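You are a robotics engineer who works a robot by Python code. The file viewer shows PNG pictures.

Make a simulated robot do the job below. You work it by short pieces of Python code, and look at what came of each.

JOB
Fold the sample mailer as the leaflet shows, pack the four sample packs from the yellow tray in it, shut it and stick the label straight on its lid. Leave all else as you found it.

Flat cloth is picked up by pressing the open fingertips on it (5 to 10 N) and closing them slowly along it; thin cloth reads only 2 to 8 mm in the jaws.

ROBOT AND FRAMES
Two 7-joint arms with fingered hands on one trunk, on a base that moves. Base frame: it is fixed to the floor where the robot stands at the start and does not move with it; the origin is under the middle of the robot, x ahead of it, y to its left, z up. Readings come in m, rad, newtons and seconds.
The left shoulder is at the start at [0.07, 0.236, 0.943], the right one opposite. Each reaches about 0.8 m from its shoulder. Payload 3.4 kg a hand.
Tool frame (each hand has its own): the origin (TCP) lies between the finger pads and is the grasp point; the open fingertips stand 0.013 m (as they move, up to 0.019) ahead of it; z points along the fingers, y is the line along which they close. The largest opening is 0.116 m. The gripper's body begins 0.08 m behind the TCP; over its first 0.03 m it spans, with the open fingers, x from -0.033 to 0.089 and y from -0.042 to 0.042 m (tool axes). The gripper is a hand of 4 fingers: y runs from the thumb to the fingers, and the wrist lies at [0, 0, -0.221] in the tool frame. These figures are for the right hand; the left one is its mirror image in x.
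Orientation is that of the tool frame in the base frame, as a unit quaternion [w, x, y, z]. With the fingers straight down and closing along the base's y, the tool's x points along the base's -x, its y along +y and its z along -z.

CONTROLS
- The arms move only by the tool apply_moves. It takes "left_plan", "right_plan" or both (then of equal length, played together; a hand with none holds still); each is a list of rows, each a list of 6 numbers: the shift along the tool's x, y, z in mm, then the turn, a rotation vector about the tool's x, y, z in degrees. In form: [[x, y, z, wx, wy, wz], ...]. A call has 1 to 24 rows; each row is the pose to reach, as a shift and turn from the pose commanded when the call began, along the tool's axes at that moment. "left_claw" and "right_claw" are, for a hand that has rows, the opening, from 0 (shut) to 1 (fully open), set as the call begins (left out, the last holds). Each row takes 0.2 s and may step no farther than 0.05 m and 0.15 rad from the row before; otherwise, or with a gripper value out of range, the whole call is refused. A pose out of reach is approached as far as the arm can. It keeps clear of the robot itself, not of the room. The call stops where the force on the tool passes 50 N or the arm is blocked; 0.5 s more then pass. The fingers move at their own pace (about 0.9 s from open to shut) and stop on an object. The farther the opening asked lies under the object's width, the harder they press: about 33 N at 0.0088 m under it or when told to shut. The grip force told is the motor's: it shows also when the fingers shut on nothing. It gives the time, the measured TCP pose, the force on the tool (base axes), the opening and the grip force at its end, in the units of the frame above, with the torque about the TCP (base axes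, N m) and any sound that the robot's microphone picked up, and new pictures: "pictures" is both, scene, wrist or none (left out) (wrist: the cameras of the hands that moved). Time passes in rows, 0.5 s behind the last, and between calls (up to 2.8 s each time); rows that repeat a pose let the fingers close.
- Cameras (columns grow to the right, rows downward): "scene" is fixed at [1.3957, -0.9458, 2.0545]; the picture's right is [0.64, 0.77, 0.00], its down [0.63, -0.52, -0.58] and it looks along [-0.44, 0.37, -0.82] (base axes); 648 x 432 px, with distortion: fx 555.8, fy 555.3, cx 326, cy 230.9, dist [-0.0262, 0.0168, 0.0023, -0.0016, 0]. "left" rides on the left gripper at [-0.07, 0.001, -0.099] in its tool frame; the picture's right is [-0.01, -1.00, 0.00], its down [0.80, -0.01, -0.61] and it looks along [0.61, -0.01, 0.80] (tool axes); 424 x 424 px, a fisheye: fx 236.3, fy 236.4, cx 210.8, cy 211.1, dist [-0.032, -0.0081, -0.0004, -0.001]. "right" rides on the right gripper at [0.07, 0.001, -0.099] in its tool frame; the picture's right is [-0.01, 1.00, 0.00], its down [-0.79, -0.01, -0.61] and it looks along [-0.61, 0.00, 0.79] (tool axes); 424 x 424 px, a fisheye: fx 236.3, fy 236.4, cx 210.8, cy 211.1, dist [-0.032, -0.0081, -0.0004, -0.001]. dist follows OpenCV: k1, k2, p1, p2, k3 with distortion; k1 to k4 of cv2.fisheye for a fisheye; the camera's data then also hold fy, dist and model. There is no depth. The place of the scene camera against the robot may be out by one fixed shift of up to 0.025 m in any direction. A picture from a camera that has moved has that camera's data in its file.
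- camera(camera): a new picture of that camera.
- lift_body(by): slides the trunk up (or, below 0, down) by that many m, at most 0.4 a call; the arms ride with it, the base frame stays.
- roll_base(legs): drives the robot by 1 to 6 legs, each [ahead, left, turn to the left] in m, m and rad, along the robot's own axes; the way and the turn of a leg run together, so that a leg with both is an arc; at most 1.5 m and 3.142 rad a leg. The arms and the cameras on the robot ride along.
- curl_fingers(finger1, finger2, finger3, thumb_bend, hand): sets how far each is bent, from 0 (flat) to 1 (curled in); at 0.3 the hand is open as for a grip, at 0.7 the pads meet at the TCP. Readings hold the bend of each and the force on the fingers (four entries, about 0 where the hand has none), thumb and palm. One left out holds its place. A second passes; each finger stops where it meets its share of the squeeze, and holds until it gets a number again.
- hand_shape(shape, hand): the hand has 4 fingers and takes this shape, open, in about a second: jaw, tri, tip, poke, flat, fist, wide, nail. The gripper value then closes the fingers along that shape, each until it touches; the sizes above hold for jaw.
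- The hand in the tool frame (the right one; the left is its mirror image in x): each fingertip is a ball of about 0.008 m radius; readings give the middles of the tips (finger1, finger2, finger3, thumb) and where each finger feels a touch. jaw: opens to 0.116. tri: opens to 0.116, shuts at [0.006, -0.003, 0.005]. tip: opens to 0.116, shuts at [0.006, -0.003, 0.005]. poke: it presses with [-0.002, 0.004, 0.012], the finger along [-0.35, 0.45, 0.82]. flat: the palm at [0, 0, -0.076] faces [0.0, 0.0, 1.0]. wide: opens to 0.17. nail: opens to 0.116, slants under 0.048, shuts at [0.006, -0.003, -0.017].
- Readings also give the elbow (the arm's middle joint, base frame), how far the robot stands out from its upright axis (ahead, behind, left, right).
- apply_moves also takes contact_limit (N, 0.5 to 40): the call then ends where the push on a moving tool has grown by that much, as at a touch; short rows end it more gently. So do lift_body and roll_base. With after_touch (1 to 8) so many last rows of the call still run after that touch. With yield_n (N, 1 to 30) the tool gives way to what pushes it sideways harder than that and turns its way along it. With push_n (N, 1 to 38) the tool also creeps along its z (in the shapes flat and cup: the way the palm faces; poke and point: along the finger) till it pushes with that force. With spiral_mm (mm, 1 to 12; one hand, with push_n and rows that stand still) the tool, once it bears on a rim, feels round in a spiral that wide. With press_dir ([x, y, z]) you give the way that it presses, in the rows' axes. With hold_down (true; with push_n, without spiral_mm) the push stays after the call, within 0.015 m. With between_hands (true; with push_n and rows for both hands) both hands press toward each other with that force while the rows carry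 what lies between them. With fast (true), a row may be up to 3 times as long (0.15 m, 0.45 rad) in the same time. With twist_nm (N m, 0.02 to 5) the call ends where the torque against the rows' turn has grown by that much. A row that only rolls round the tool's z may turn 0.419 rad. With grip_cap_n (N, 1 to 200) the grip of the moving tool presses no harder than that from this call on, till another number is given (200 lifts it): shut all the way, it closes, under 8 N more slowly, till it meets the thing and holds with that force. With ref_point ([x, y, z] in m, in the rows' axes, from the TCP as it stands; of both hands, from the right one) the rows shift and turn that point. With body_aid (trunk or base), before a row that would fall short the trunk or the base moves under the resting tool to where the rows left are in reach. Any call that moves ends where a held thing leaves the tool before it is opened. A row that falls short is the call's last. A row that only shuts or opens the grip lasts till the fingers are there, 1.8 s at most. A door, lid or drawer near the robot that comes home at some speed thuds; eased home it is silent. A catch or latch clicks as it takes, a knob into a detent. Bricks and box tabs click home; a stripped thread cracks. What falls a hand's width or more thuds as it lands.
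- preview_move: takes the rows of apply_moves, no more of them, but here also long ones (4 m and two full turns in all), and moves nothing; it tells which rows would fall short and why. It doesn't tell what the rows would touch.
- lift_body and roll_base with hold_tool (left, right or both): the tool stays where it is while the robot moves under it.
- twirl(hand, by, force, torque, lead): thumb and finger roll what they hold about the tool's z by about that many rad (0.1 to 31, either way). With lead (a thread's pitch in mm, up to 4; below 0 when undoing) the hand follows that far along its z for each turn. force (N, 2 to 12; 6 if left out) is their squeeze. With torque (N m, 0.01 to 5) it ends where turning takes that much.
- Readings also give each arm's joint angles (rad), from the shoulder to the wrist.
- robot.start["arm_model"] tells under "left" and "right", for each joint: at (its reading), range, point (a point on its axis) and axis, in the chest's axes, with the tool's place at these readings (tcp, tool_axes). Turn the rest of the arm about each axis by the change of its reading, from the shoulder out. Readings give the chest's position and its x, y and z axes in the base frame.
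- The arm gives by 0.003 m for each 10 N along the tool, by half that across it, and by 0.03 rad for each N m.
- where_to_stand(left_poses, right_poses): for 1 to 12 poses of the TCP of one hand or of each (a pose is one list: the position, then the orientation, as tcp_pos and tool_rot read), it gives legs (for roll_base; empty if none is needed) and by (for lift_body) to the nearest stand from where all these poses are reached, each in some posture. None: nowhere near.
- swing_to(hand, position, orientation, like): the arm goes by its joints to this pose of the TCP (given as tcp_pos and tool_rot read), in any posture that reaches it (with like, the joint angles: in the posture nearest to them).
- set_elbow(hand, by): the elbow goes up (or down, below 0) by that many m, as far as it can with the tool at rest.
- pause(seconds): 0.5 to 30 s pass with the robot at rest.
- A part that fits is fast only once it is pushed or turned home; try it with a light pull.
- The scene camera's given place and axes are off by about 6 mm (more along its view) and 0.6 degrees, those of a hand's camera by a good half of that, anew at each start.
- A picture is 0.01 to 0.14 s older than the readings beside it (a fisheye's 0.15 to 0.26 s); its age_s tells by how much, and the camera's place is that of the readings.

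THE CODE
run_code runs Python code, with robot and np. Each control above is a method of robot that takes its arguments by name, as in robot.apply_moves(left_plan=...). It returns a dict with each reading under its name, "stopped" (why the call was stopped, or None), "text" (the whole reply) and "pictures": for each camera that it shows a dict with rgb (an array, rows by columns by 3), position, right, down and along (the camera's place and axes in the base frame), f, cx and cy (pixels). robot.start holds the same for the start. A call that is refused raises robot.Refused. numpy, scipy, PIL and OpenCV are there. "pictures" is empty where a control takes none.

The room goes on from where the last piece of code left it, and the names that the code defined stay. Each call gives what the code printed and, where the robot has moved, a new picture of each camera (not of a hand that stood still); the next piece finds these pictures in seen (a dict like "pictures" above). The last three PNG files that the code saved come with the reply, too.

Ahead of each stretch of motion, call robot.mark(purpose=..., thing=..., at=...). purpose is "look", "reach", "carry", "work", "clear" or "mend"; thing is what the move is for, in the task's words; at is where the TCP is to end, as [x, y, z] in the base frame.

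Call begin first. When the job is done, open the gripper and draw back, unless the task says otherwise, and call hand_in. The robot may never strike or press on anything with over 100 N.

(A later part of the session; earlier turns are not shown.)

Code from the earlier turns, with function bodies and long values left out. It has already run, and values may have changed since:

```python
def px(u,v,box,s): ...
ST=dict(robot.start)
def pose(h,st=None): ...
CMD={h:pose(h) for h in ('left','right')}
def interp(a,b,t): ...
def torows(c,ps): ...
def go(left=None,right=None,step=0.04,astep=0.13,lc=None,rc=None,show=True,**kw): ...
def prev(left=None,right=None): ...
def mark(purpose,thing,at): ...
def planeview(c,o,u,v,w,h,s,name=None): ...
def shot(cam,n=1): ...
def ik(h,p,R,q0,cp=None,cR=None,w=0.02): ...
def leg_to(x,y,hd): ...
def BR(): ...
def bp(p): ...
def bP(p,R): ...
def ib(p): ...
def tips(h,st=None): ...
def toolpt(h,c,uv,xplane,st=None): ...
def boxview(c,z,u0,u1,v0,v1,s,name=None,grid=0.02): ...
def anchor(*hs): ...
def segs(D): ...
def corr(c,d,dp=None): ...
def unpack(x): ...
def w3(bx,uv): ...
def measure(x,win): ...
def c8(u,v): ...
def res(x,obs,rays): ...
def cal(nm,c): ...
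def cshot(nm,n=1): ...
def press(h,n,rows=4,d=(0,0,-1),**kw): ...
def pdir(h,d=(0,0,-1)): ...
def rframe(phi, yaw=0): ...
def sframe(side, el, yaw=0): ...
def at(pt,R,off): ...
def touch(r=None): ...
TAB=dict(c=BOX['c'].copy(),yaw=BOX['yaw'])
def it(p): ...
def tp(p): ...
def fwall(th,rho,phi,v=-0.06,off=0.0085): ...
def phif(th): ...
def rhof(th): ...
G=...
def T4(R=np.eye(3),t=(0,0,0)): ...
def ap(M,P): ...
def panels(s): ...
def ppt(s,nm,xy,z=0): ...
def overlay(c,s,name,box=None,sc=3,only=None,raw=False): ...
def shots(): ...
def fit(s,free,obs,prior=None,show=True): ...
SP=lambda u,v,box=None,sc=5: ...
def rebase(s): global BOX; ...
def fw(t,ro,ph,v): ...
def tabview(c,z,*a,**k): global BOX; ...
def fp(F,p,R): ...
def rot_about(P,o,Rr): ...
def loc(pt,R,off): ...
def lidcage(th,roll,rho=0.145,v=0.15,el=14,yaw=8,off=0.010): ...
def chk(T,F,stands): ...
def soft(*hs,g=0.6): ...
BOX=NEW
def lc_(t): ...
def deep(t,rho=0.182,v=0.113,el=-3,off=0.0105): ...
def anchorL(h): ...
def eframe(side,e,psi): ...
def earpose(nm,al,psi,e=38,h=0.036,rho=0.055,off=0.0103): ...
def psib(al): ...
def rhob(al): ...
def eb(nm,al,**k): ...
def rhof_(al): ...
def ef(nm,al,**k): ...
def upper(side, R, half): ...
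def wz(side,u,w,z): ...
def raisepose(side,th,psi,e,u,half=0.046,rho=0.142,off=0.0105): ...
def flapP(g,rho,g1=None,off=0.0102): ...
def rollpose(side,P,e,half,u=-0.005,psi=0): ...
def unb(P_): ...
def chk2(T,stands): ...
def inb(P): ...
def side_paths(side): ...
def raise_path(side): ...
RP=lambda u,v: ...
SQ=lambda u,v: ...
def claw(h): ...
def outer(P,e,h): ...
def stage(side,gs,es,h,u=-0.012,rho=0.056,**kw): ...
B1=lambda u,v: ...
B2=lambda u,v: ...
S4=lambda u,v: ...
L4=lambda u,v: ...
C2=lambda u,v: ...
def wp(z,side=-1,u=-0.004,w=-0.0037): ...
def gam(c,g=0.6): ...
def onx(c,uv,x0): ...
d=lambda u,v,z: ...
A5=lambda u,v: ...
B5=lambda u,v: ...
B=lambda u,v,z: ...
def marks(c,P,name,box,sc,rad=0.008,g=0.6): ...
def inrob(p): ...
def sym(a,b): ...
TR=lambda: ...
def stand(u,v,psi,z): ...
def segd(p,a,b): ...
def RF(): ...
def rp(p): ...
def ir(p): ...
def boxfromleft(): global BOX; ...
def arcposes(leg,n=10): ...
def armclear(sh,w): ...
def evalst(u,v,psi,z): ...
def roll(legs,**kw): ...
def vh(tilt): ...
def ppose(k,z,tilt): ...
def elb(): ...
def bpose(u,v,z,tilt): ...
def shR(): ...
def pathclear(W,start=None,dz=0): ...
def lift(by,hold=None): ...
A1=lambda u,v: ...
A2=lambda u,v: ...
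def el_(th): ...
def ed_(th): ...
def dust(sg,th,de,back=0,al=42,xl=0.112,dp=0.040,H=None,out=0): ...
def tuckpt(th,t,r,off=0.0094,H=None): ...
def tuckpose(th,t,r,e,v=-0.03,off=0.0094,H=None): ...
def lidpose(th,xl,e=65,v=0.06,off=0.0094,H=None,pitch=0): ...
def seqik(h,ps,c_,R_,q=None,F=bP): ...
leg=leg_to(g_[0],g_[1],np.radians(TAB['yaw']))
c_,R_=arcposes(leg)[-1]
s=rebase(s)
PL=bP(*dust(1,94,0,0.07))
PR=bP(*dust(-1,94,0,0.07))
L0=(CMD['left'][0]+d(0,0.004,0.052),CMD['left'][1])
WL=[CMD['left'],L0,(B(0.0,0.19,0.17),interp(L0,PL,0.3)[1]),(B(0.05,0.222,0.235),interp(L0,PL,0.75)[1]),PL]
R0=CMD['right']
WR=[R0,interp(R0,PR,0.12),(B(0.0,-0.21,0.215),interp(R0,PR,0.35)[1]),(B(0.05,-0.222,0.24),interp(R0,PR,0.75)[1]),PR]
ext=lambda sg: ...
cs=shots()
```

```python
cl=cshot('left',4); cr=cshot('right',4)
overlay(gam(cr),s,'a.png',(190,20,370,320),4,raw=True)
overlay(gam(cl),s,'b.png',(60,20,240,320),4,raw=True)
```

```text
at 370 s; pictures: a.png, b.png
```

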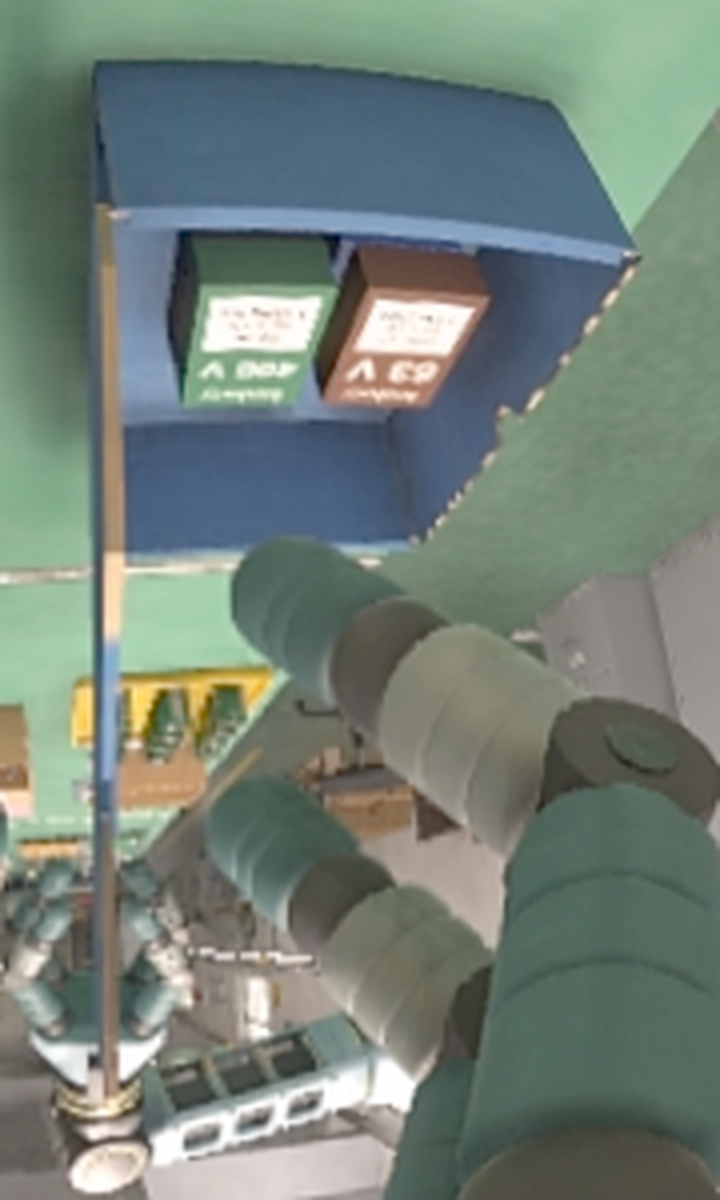

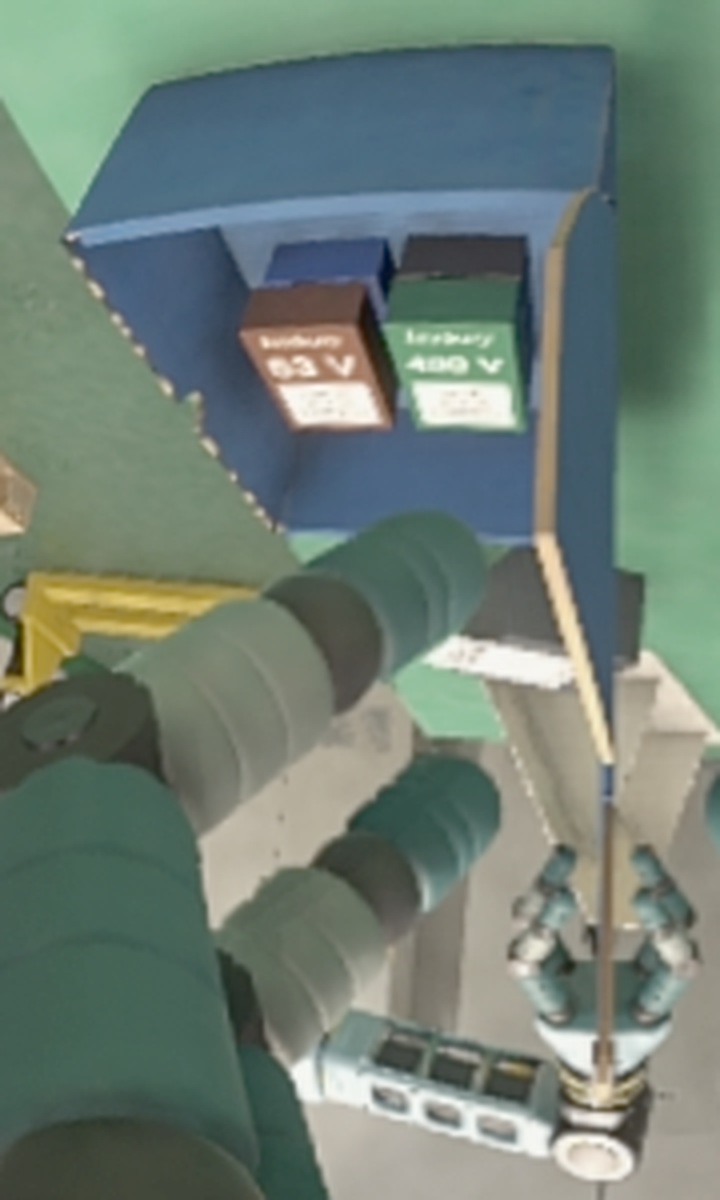

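```python
A1=lambda u,v:px(u,v,(190,20),4); A2=lambda u,v:px(u,v,(60,20),4)
a,b=G['a'],G['b']; lw,ld,df,tw,th_=G['lw'],G['ld'],G['df'],G['tw'],G['th']
obs=[(cr,'base',(a,-b-.001),A1(96,62)),(cr,'base',(-a,-b-.001),A1(552,101)),(cr,'sR',(G['sw'],-a),A1(635,252)),(cr,'f',(G['hf'],-G['bw']),A1(425,540)),(cr,'dR',(df,0.135),A1(114,552)),(cr,'l',[(0,-lw),(ld,-lw)],A1(106,780)),(cr,'t',[(0,-tw),(th_,-tw)],A1(110,1080)),(cr,'l',[(0,-lw),(ld,-lw)],A1(103,210)),
(cl,'base',(a,b+.001),A2(612,47)),(cl,'base',(-a,b+.001),A2(152,87)),(cl,'sL',(G['sw'],a),A2(67,235)),(cl,'f',(G['hf'],G['bw']),A2(278,530)),(cl,'dL',(df,-0.135),A2(544,534)),(cl,'dL',(0,-0.158),A2(607,765)),(cl,'t',[(0,tw),(th_,tw)],A2(603,1070)),(cl,'l',[(0,lw),(ld,lw)],A2(607,197))]
s['sR']=90; s['sL']=90
s2=fit(s,['u','v','z','yaw','f','b','l','dL','dR'],obs)
Pn=panels(s2)
for k,xy in [('l',(0,lw)),('l',(0,-lw)),('l',(ld,lw)),('l',(ld,-lw)),('dL',(0.04,-0.112)),('dR',(0.04,0.112))]: print(k,xy,ib(ap(Pn[k][0],[xy[0],xy[1],0])).round(4))
```

```text
{'u': -0.0021, 'v': -0.001, 'z': -0.0012, 'yaw': -0.7402, 'f': 85.0422, 'b': 85.3448, 'l': 0.5601, 'dL': 8.8399, 'dR': -0.6834}
res [ 1.  -1.7 -0.9 -0.  -2.  -0.5 -1.7  0.6 -0.   0.2  0.3 -0.5 -0.8 -1.8  0.1 -0.6 -0.7  0.8 -0.6 -2.5  0.3  0.1  2.5 -0.7 -0.5  0.1 -0.2]
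l (0, 0.117) [0.0892 0.1149 0.0788]
l (0, -0.117) [ 0.0862 -0.1191  0.0788]
l (0.1638, 0.117) [0.1009 0.1147 0.2422]
l (0.1638, -0.117) [ 0.0979 -0.1193  0.2422]
dL (0.04, -0.112) [0.0916 0.1544 0.1909]
dR (0.04, 0.112) [ 0.0941 -0.1592  0.1904]
at 370 s; pictures: none, as the robot has not moved
```

```python
s=rebase(s2); s['z']=0.0
HG=np.array([0.0898,0,0.0795]); TH=94.1
GL=bP(*dust(1,TH,8.8)); GR=bP(*dust(-1,TH,-0.7))
r=go(left=[bP(*dust(1,TH,8.8,0.04)),GL],right=[bP(*dust(-1,TH,-0.7,0.04)),GR],step=[0.018,0.014])
for h in('left','right'): print(np.array([ib(t) for t in tips(h)]).round(4), np.array([ib(t) for t in tips(h)]).mean(0).round(4))
Pn=panels(s)
for k,xy in [('dL',(0.04,-0.112)),('dR',(0.04,0.112))]: print(k,xy,ib(ap(Pn[k][0],[xy[0],xy[1],0])).round(4))
```

```text
t=372.3 stopped=None
  left [0.7837 0.0502 0.9959] z [-0.012 -0.666 -0.746] x [ 0.098 -0.743  0.662] F [0.1, -0.1, 0.2] w 0.0295 g 0.0 ff [0.1, 0.1, 0.0, 0.0, 0.1, 0.0] err [ 0.7 -1.4 -0.2]
  right [ 0.7634 -0.2675  0.996 ] z [-0.001  0.675 -0.738] x [-0.103 -0.734 -0.671] F [0.6, 0.4, -0.3] w 0.0286 g 0.0 ff [0.1, 0.0, 0.1, 0.0, 0.0, 0.0] err [ 1.8 -0.9  0.4]
  > left joints allow a turn about the tool's z of: [0.349, -5.585]
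  > right joints allow a turn about the tool's z of: [5.934, 0.0]
[[0.0676 0.1659 0.1807]
 [0.0745 0.1374 0.2048]
 [0.1173 0.1448 0.2013]
 [0.1117 0.1712 0.1781]] [0.0928 0.1548 0.1912]
[[ 0.0769 -0.1715  0.1797]
 [ 0.0785 -0.1437  0.2049]
 [ 0.1229 -0.1433  0.2023]
 [ 0.1206 -0.1712  0.1774]] [ 0.0997 -0.1574  0.1911]
dL (0.04, -0.112) [0.0917 0.1565 0.1921]
dR (0.04, 0.112) [ 0.0983 -0.157   0.1916]
at 372 s; pictures: scene, right, left
```

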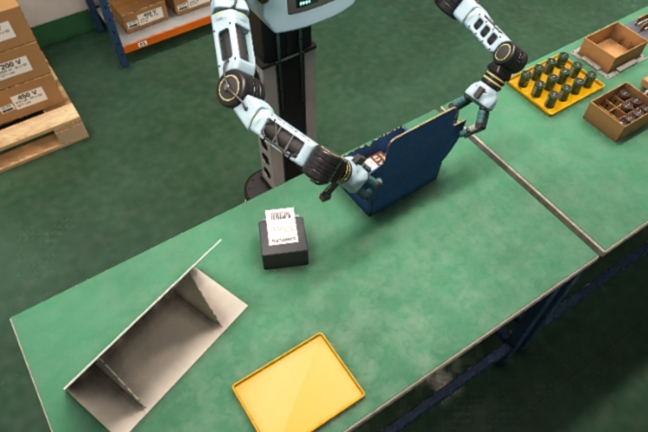

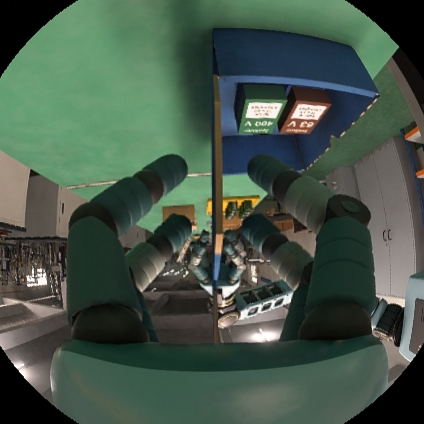

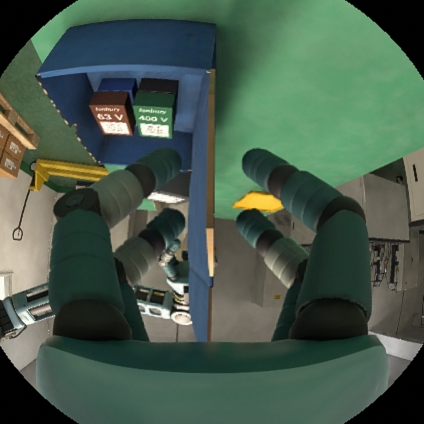

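```python
mark('work','dust flaps of the lid',bP(*dust(-1,TH,99))[0])
r=go(left=[GL],right=[GR],lc=0.0,rc=0.0,grip_cap_n=20); touch()
ok=min(r['left_finger forces'][:3]+r['right_finger forces'][:3])>5
if ok:
    ks=np.linspace(0,0.5,9)[1:]
    r=go(left=[bP(*dust(1,TH,8.8+k*(99-8.8))) for k in ks],right=[bP(*dust(-1,TH,-0.7+k*99.7)) for k in ks])
    print(r['left_torque'],r['right_torque'])
    cs=shots(); s['dL']=54; s['dR']=49
    overlay(cs['scene'],s,'a.png',(270,50,500,260),5)
    overlay(gam(cs['right']),s,'b.png',None,2.5)
    overlay(gam(cs['left']),s,'c.png',None,2.5)
```

```text
t=374.5 stopped=None
  left [0.7839 0.0497 0.9955] z [-0.011 -0.665 -0.747] x [ 0.098 -0.744  0.661] F [-0.3, -0.4, -0.4] w 0.0005 g 20.1 ff [17.3, 19.2, 19.3, 0.1, 17.6, 0.0] err [ 0.9 -1.9 -0.6]
  right [ 0.7633 -0.2673  0.9957] z [-0.002  0.674 -0.739] x [-0.104 -0.735 -0.67 ] F [-0.8, 1.4, 0.2] w 0.0001 g 19.9 ff [18.7, 18.2, 17.8, 0.0, 18.9, 0.0] err [ 1.7 -0.7  0.1]
  > left joints allow a turn about the tool's z of: [0.349, -5.585]
  > right joints allow a turn about the tool's z of: [5.934, 0.0]
['left_touch: [[-0.0187, 0.0024, 0.0035], [0.019, 0.0011, 0.0056], [0.0188, -0.003, 0.0052], [-0.0177, -0.0023, 0.0026]]', 'right_touch: [[0.019, 0.0009, 0.0054], [-0.019, 0.0006, 0.0044], [-0.0193, -0.0021, 0.0045], [0.0175, -0.0014, 0.0043]]']
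t=376.8 stopped=None
  left [0.7551 0.0357 0.9988] z [ 0.451 -0.434 -0.78 ] x [ 0.601 -0.498  0.625] F [-0.4, 1.5, -1.0] w 0.001 g 20.1 ff [16.9, 20.7, 19.1, 0.0, 19.5, 0.0] err [ 1.4 -1.5  0.7]
  right [ 0.7319 -0.2511  0.9996] z [ 0.487  0.395 -0.779] x [-0.651 -0.43  -0.626] F [-1.6, -1.5, 2.0] w 0.0001 g 20.4 ff [19.5, 19.7, 16.5, 0.0, 23.2, 0.0] err [ 1.6 -2.1  1.6]
  > left joints allow a turn about the tool's z of: [1.745, -4.538]
  > right joints allow a turn about the tool's z of: [4.712, -1.571]
[0.07, 0.01, -0.11] [-0.11, 0.05, 0.13]
at 377 s; pictures: scene, right, left, a.png, b.png, c.png
```

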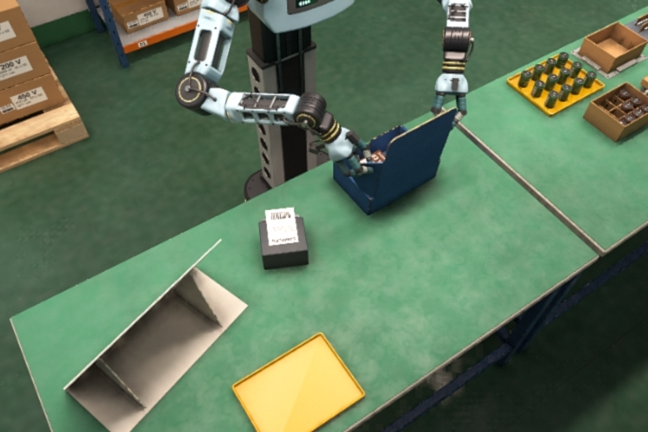

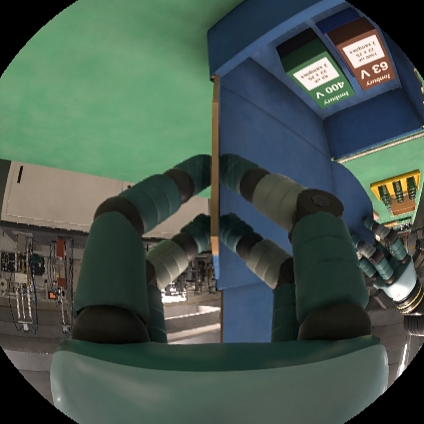

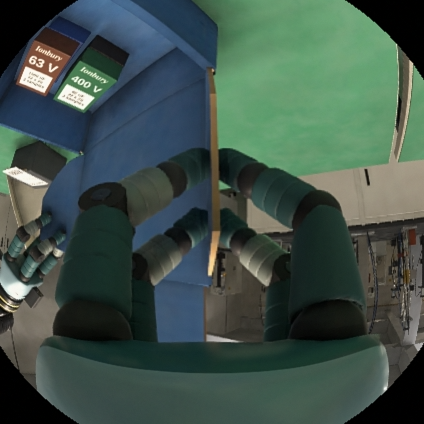

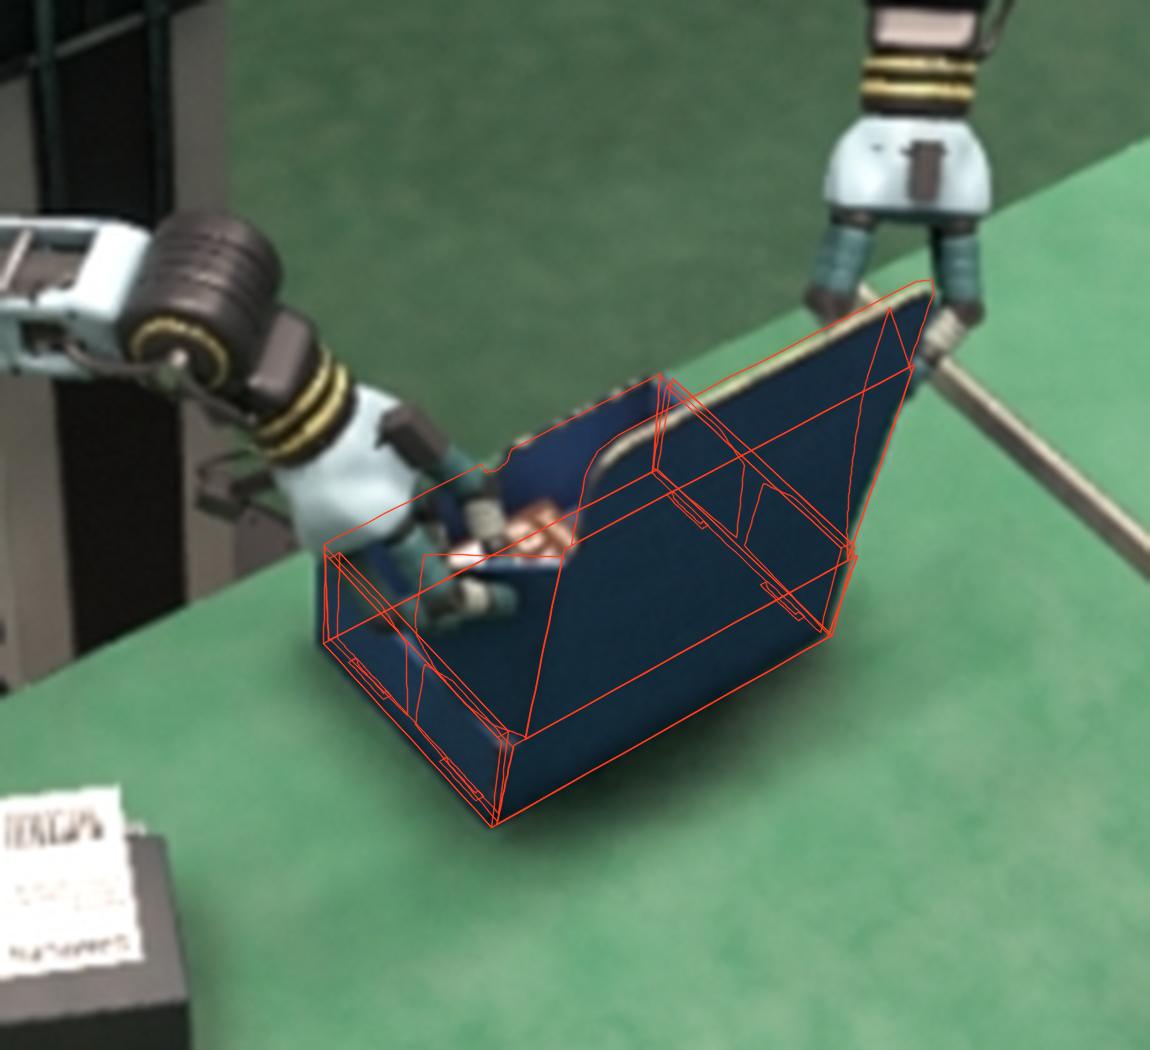

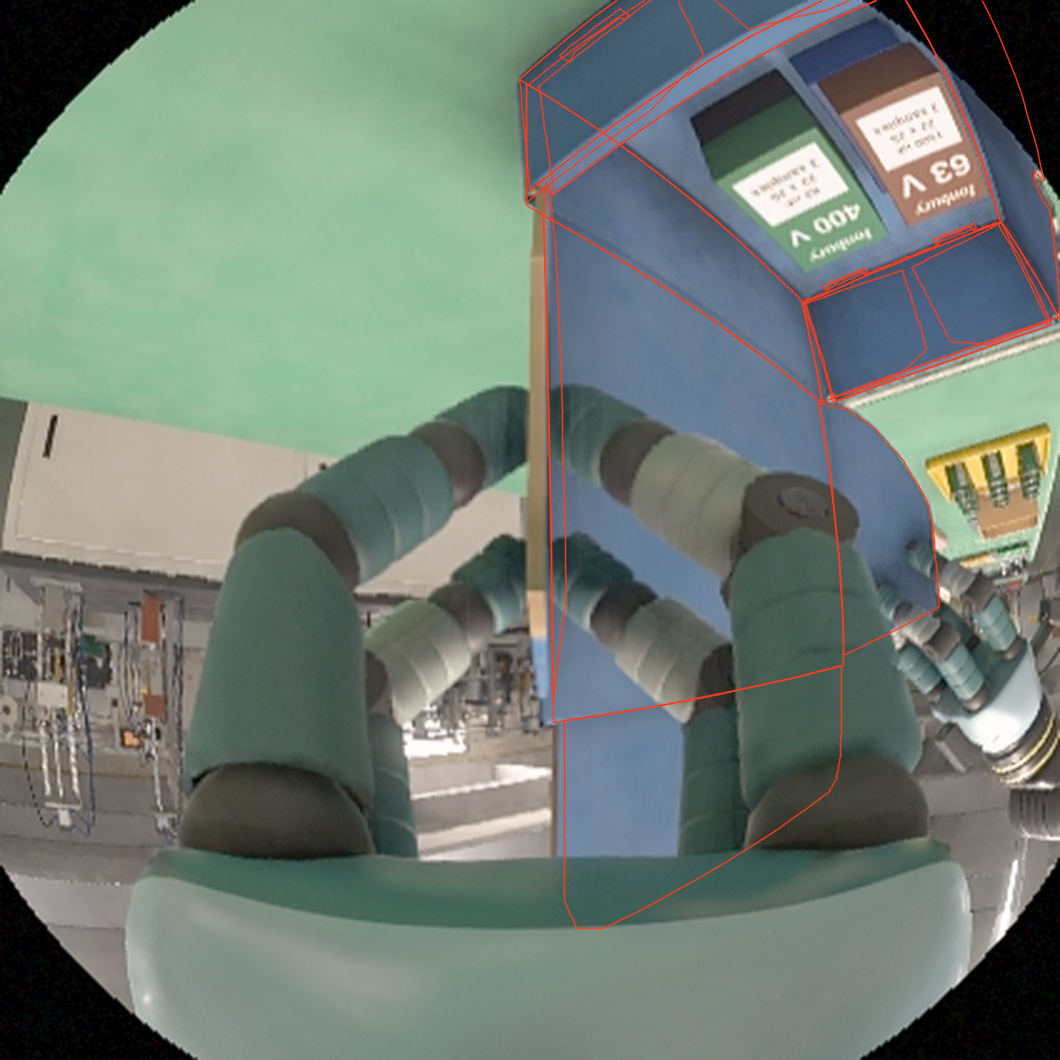

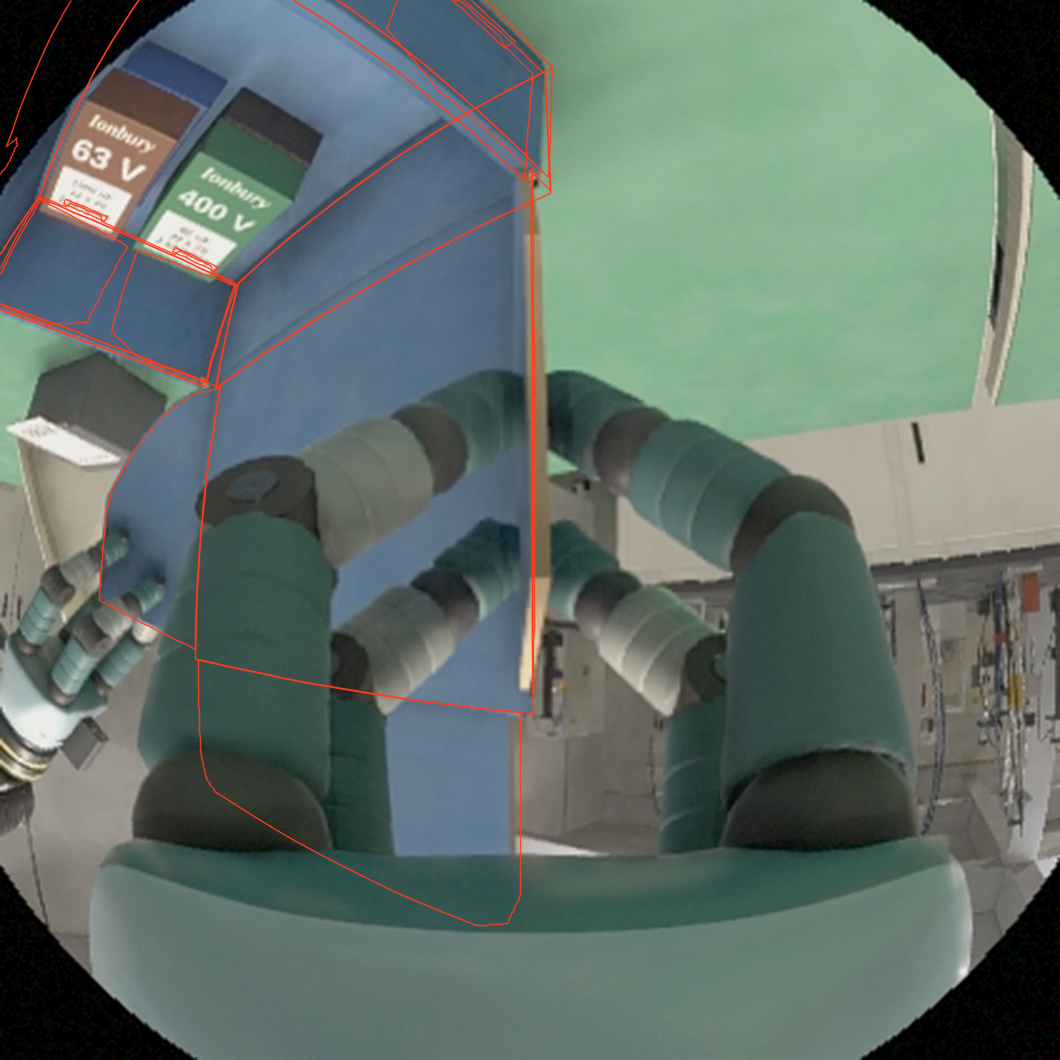

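```python
DE=101
ks=np.linspace(0.5,1,9)[1:]
WL=[bP(*dust(1,TH,54+(k-0.5)*2*(DE-54))) for k in ks]; WR=[bP(*dust(-1,TH,49.2+(k-0.5)*2*(DE-49.2))) for k in ks]
def Hh(th): return np.array([np.interp(th,[75,TH],[0.086,0.0898]),0,np.interp(th,[75,TH],[0.0790,0.0795])])
for th in (90,85,80,75):
    WL.append(bP(*dust(1,th,DE,H=Hh(th)))); WR.append(bP(*dust(-1,th,DE,H=Hh(th))))
r=go(left=WL,right=WR); print(r['left_torque'],r['right_torque'])
cs=shots(); s.update(dL=98,dR=98,b=88,l=17)
overlay(cs['scene'],s,'a.png',(270,50,500,260),5)
overlay(gam(cs['right']),s,'b.png',None,2.5)
overlay(gam(cs['left']),s,'c.png',None,2.5)
```

```text
t=379.9 stopped=None
  left [0.7027 0.006  0.9824] z [ 0.835  0.055 -0.547] x [0.541 0.093 0.836] F [-0.5, 2.7, 3.5] w 0.0011 g 20.4 ff [17.0, 20.8, 20.7, 0.0, 18.8, 0.0] err [-0.4 -2.3  1.7]
  right [ 0.6836 -0.2096  0.9821] z [ 0.813 -0.202 -0.547] x [-0.515  0.192 -0.836] F [-2.0, -1.4, 2.7] w 0.0001 g 20.3 ff [20.1, 18.5, 18.6, 0.0, 21.7, 0.0] err [-0.1 -1.   1.4]
  > left joints allow a turn about the tool's z of: [4.014, -3.142]
  > right joints allow a turn about the tool's z of: [2.793, -4.014]
[0.01, -0.02, -0.01] [-0.02, -0.01, 0.05]
at 380 s; pictures: scene, right, left, a.png, b.png, c.png
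```

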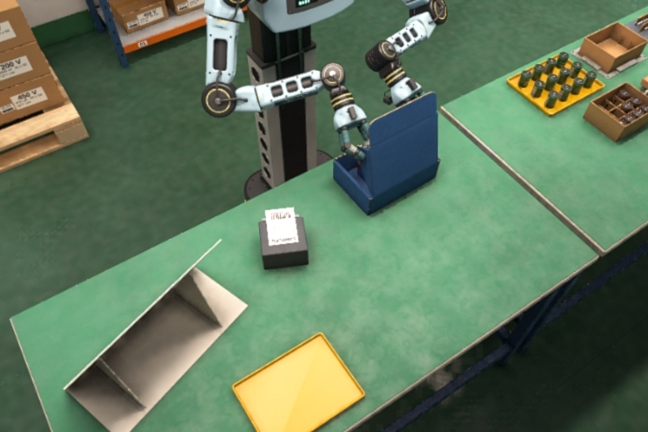

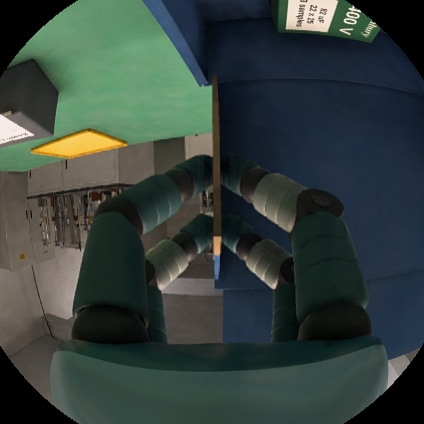

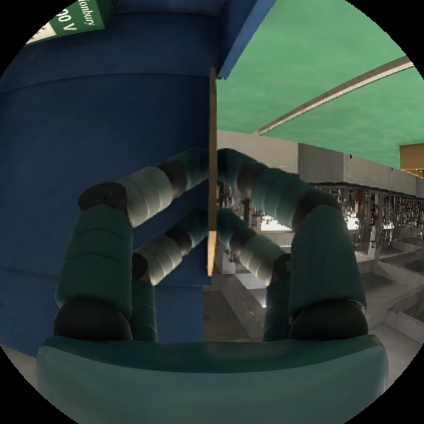

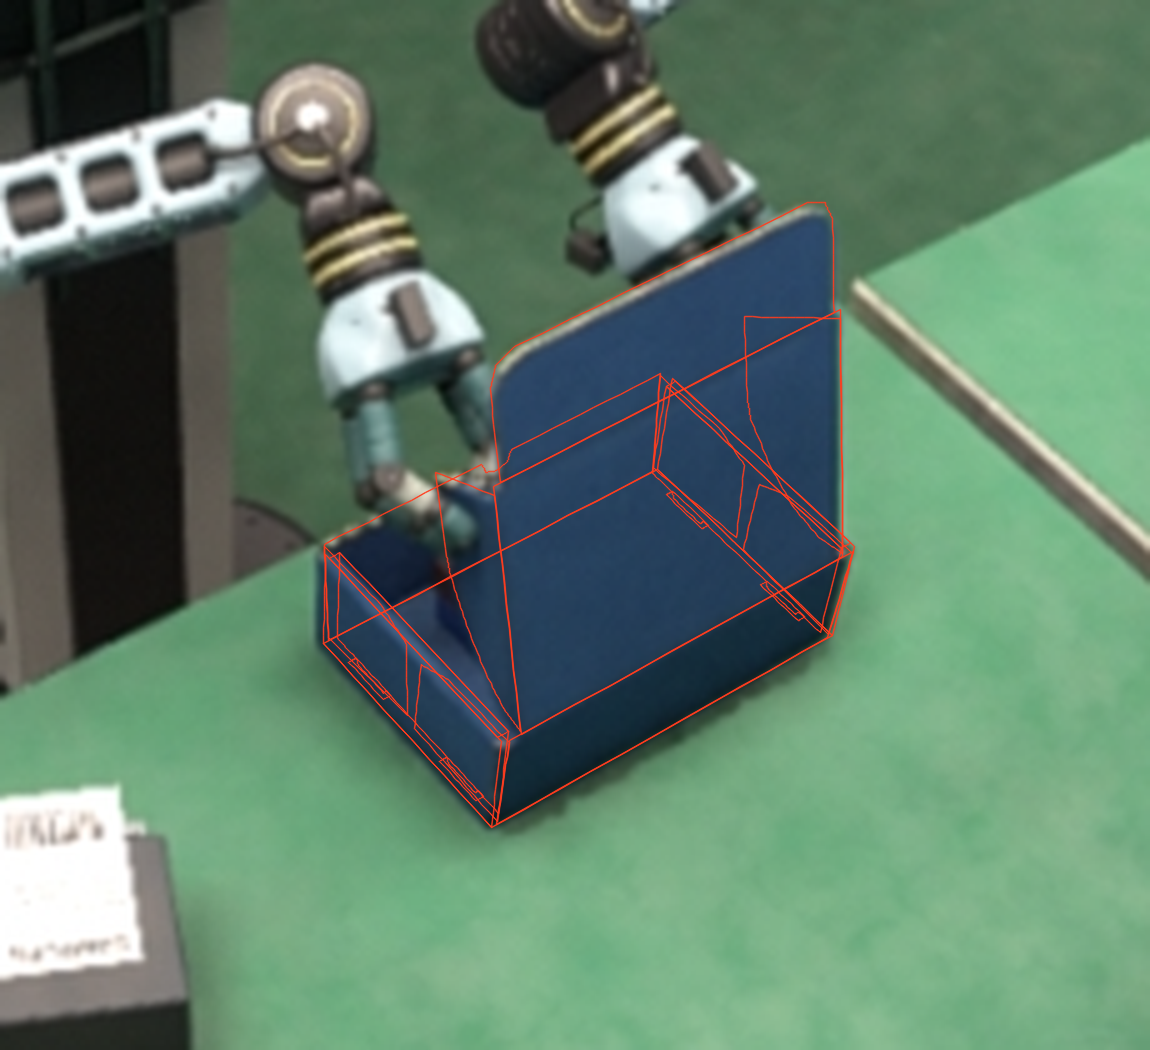

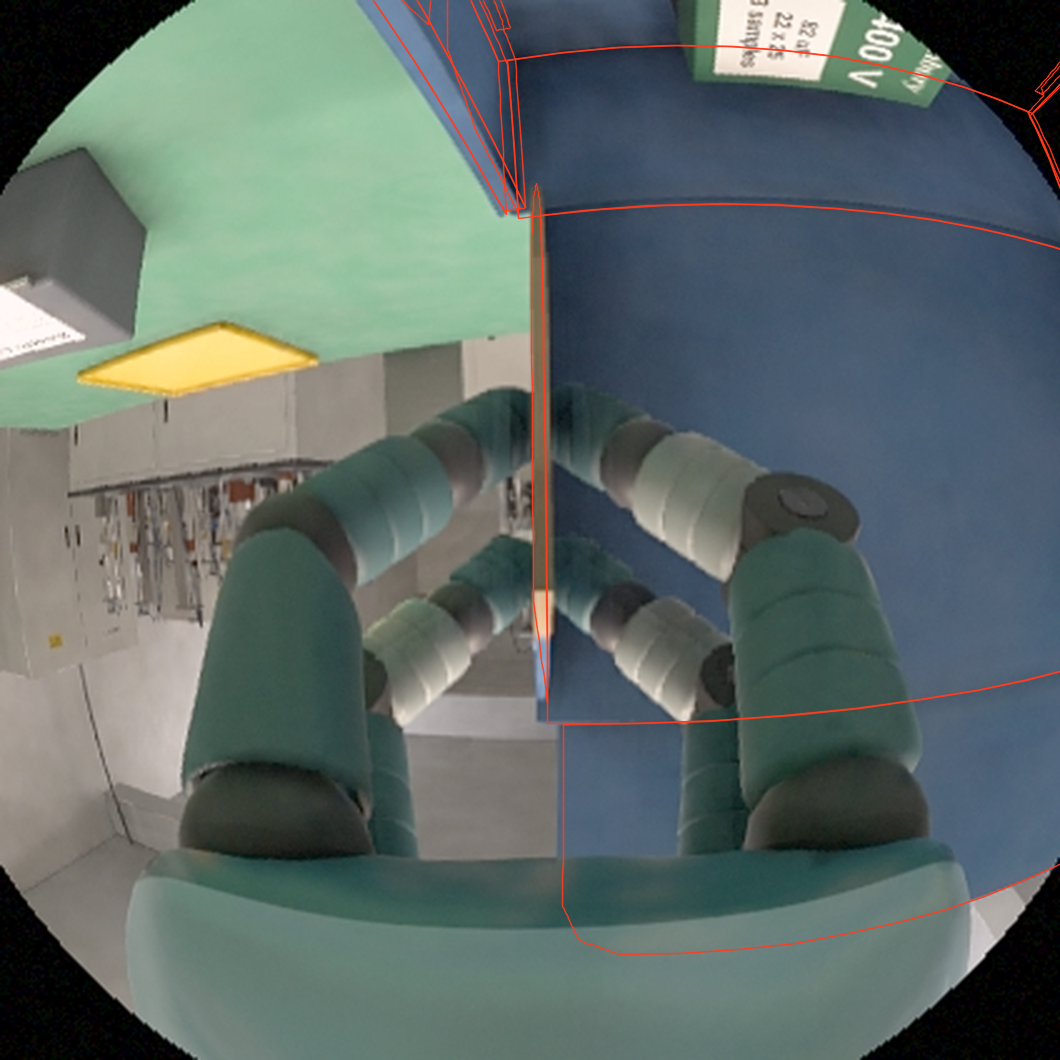

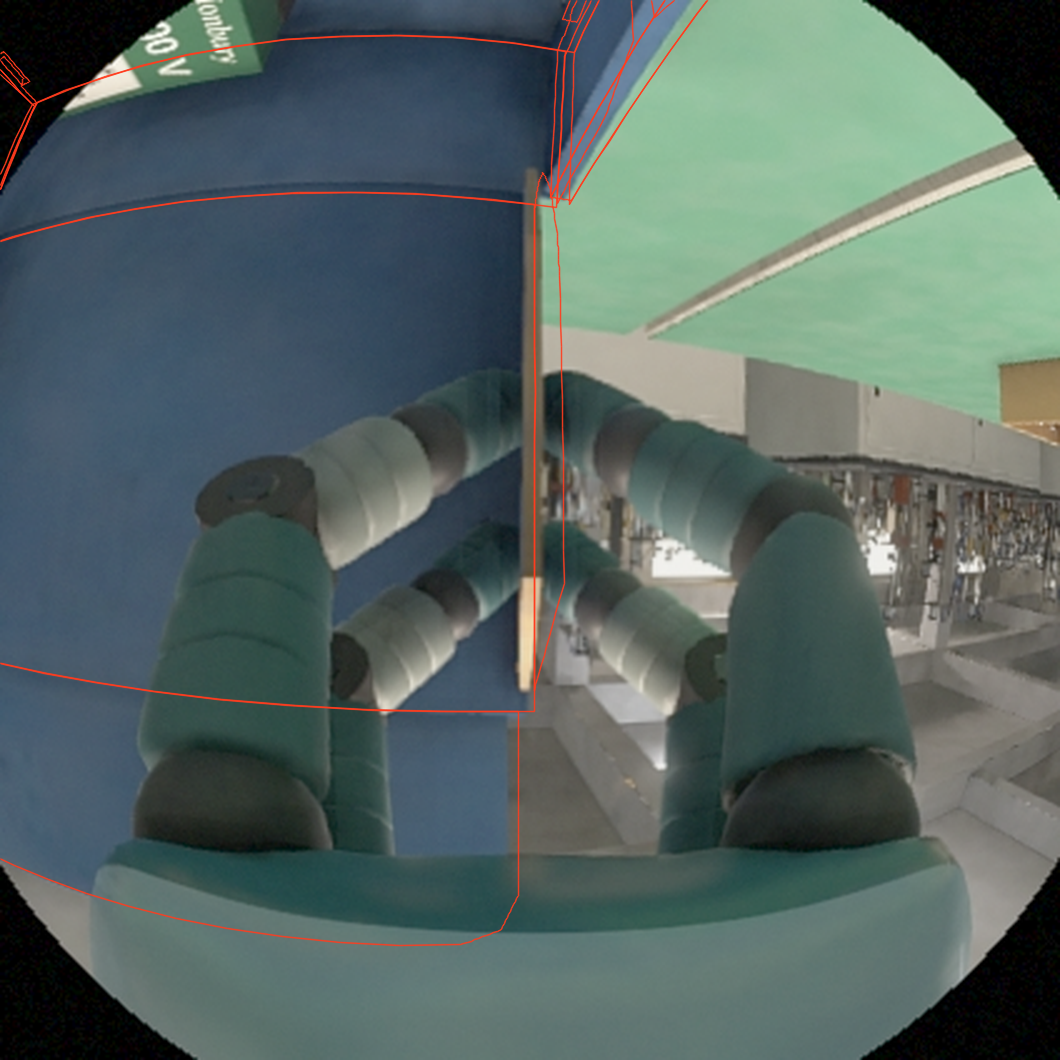

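```python
s['v']=-0.0015; s=rebase(s)
H2=np.array([0.0855,0.0005,0.0795])
ths=np.linspace(75,42,7)[1:]
des=np.interp(ths,[42,60,75],[97,101,101])
r=go(left=[bP(*dust(1,t,e,H=H2)) for t,e in zip(ths,des)],right=[bP(*dust(-1,t,e,H=H2)) for t,e in zip(ths,des)]); print(r['left_torque'],r['right_torque'])
print(ST['left_joint angles'],ST['right_joint angles'])
cs=shots(); s.update(dL=95,dR=95,b=88.5,l=49.5)
overlay(cs['scene'],s,'a.png',(270,50,500,260),5)
overlay(gam(cs['right']),s,'b.png',None,2.5)
overlay(gam(cs['left']),s,'c.png',None,2.5)
```

```text
t=382.2 stopped=None
  left [0.6596 0.0126 0.9287] z [ 1.    -0.011 -0.002] x [0.003 0.088 0.996] F [0.3, 0.7, 2.7] w 0.0011 g 20.2 ff [16.6, 21.5, 20.4, 0.0, 18.3, 0.0] err [ 0.2 -1.5  2.2]
  right [ 0.641  -0.2117  0.9273] z [ 0.986 -0.169 -0.002] x [ 0.013  0.09  -0.996] F [-2.8, -1.3, 1.5] w 0.0001 g 20.1 ff [20.1, 18.6, 18.8, 0.1, 20.9, 0.1] err [ 1.6 -3.1  0.8]
  > left joints allow a turn about the tool's z of: [4.014, -2.618]
  > right joints allow a turn about the tool's z of: [2.618, -3.491]
[0.03, -0.02, -0.02] [-0.03, -0.04, 0.0]
[0.297, 0.557, -1.433, 1.724, -1.236, -1.412, 0.428] [0.213, 0.56, -1.323, 1.726, -1.299, -1.311, 0.424]
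at 382 s; pictures: scene, right, left, a.png, b.png, c.png
```

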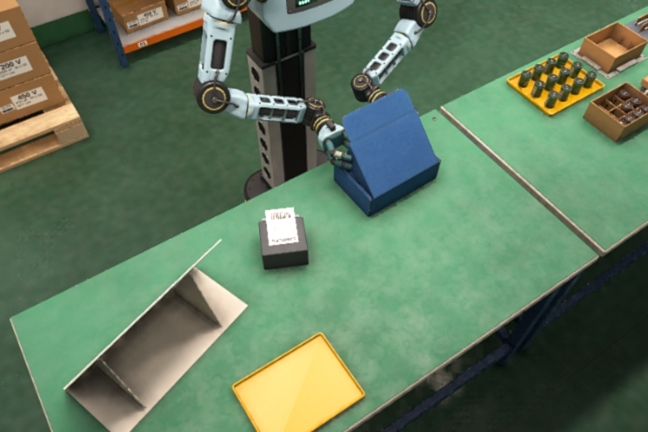

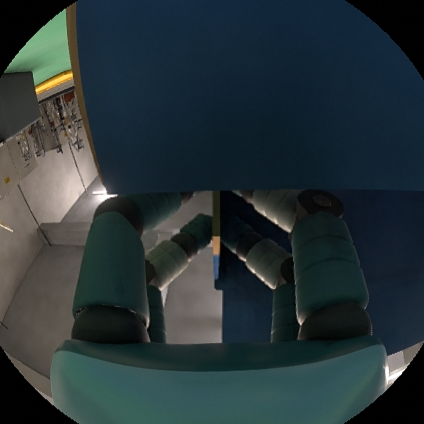

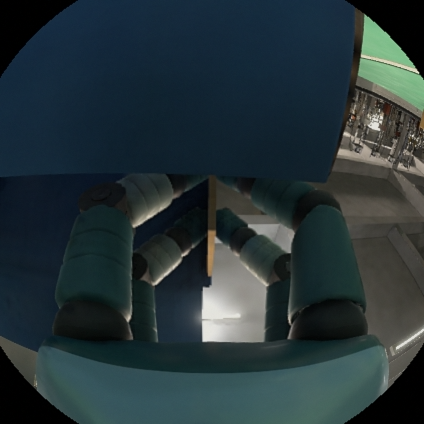

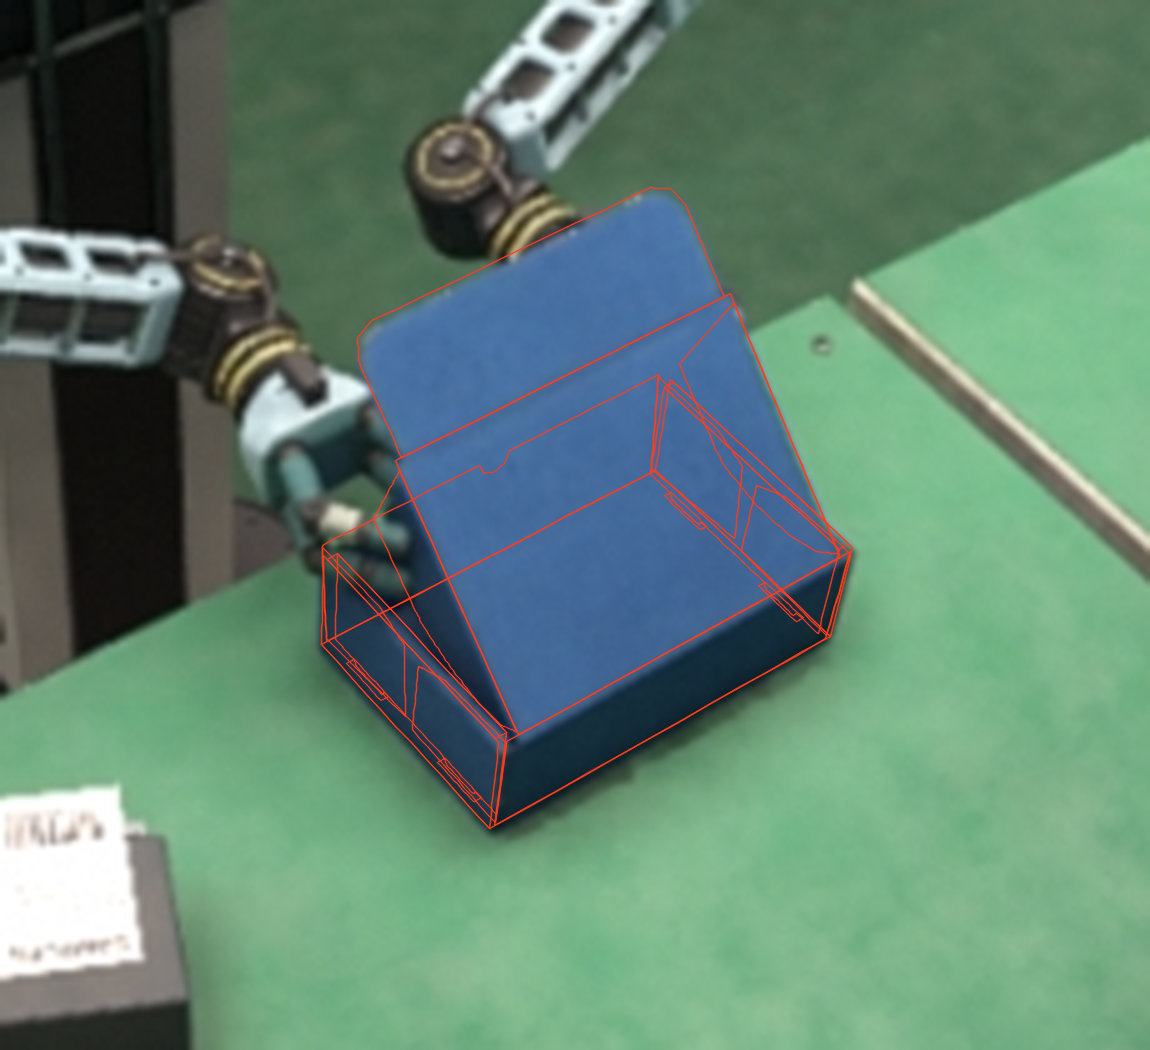

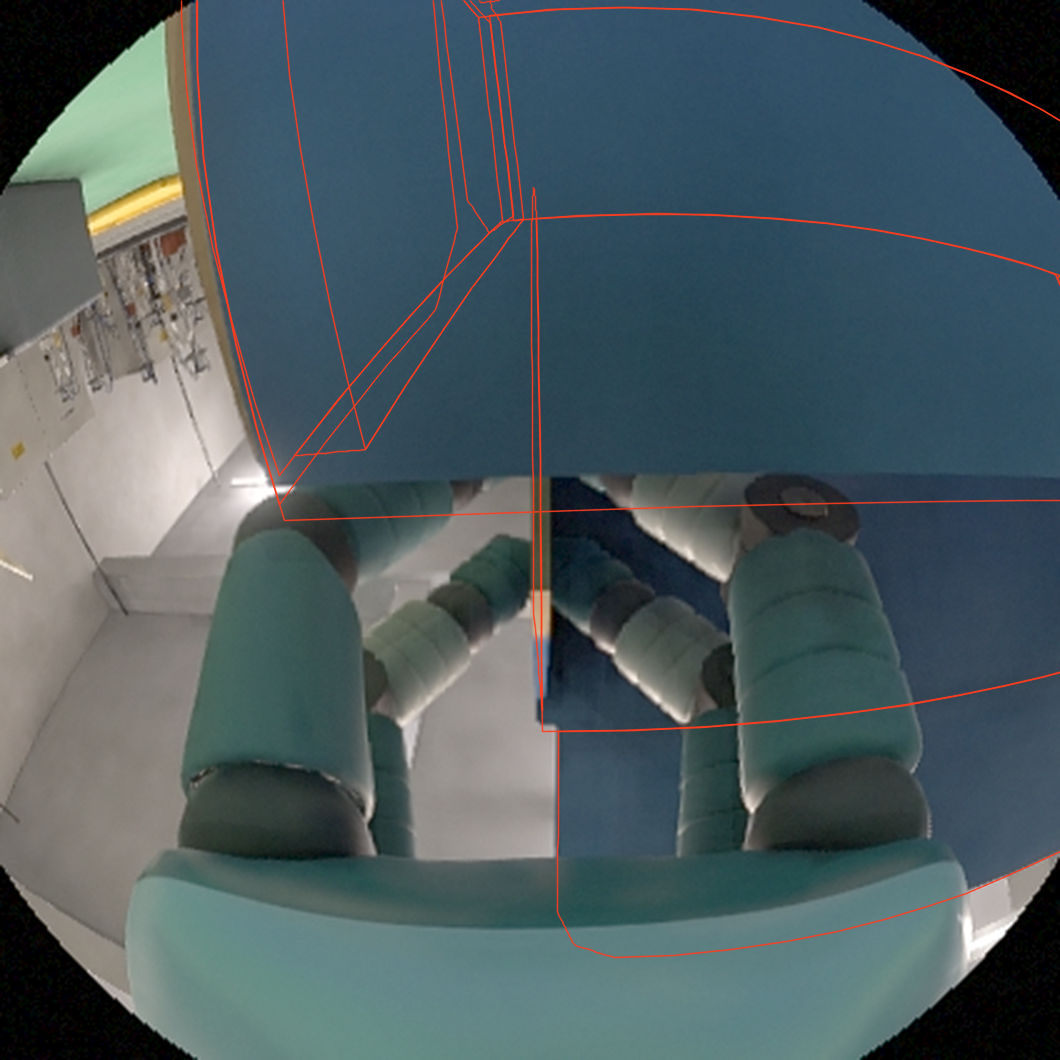

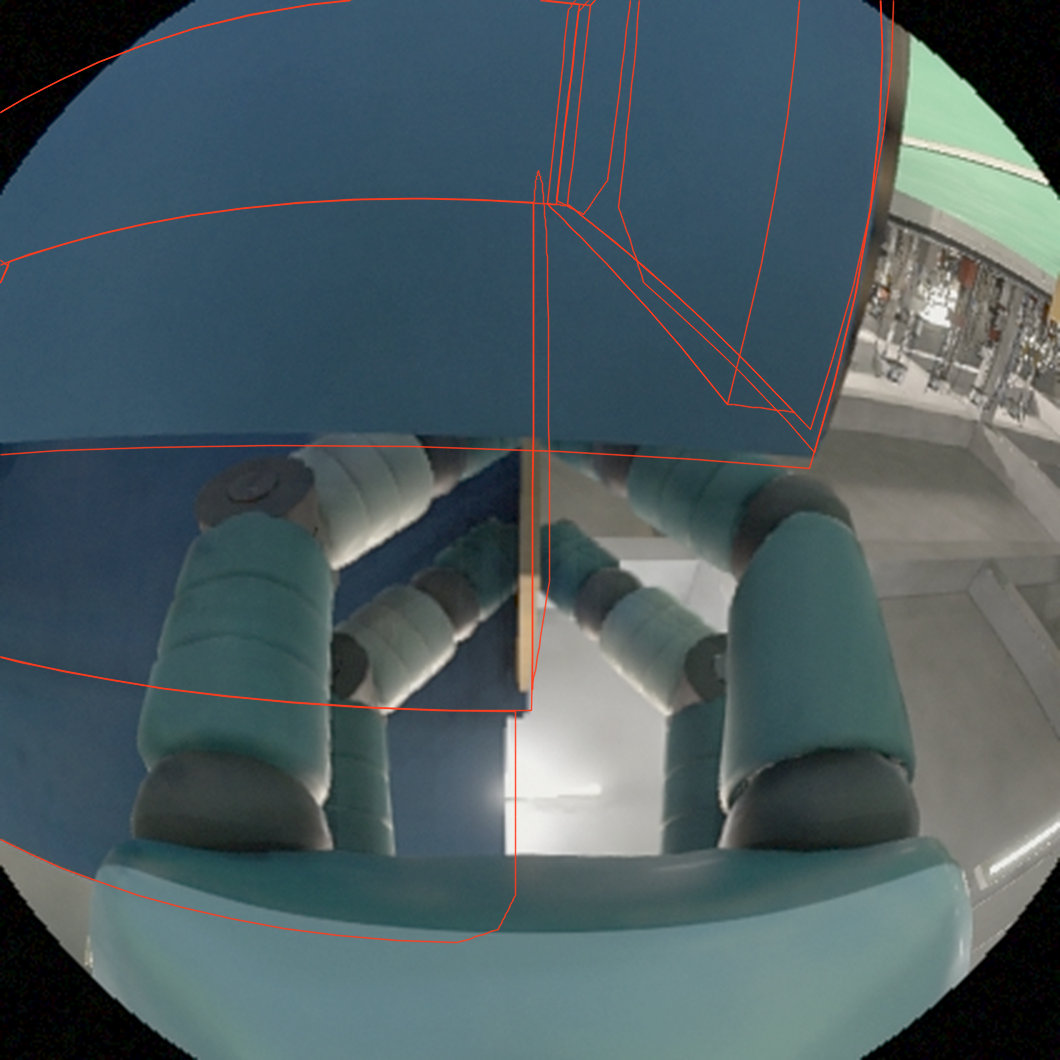

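```python
HG=np.array([0.0855,0,0.0797]); TH2=42.5
R0=CMD['right']; T0=bP(*tuckpose(TH2,0,0.058,85,off=0.035))
WR=[R0,R0,bP(*dust(-1,42,95,0.03,H=H2,out=0.002)),bP(*dust(-1,42,93,0.06,H=H2,out=0.004)),bP([-0.092,-0.185,0.145],vh(70)),bP([-0.097,-0.19,0.245],vh(28)),bP([-0.095,-0.15,0.288],vh(12)),(T0[0]+d(0,-0.02,0.012),T0[1]),T0]
print(inb(T0))
ext=[bP(*tuckpose(TH2,t,0.058,85-t/9)) for t in (0,22,45)]+[bP(*tuckpose(th,t,r_,e)) for th,t,r_,e in [(37,70,0.055,72),(31,100,0.05,62),(22,104,0.048,60)]]
prev(right=WR+ext)
```

```text
[-0.074 -0.03   0.259]
right hand would fall short: row 6, 7, 8 (row 6: joint 4 at its end (1 is at the shoulder); short by 0.068 m and 0.489 rad; another posture of the arm reaches the last pose; with body_aid the robot looks for a place from which the rows are in reach)
right fingertips at the last pose, as now bent (base frame): [[0.562, -0.117, 0.878], [0.595, -0.119, 0.897], [0.594, -0.132, 0.897], [0.562, -0.129, 0.879]]
at 382 s; pictures: scene
```

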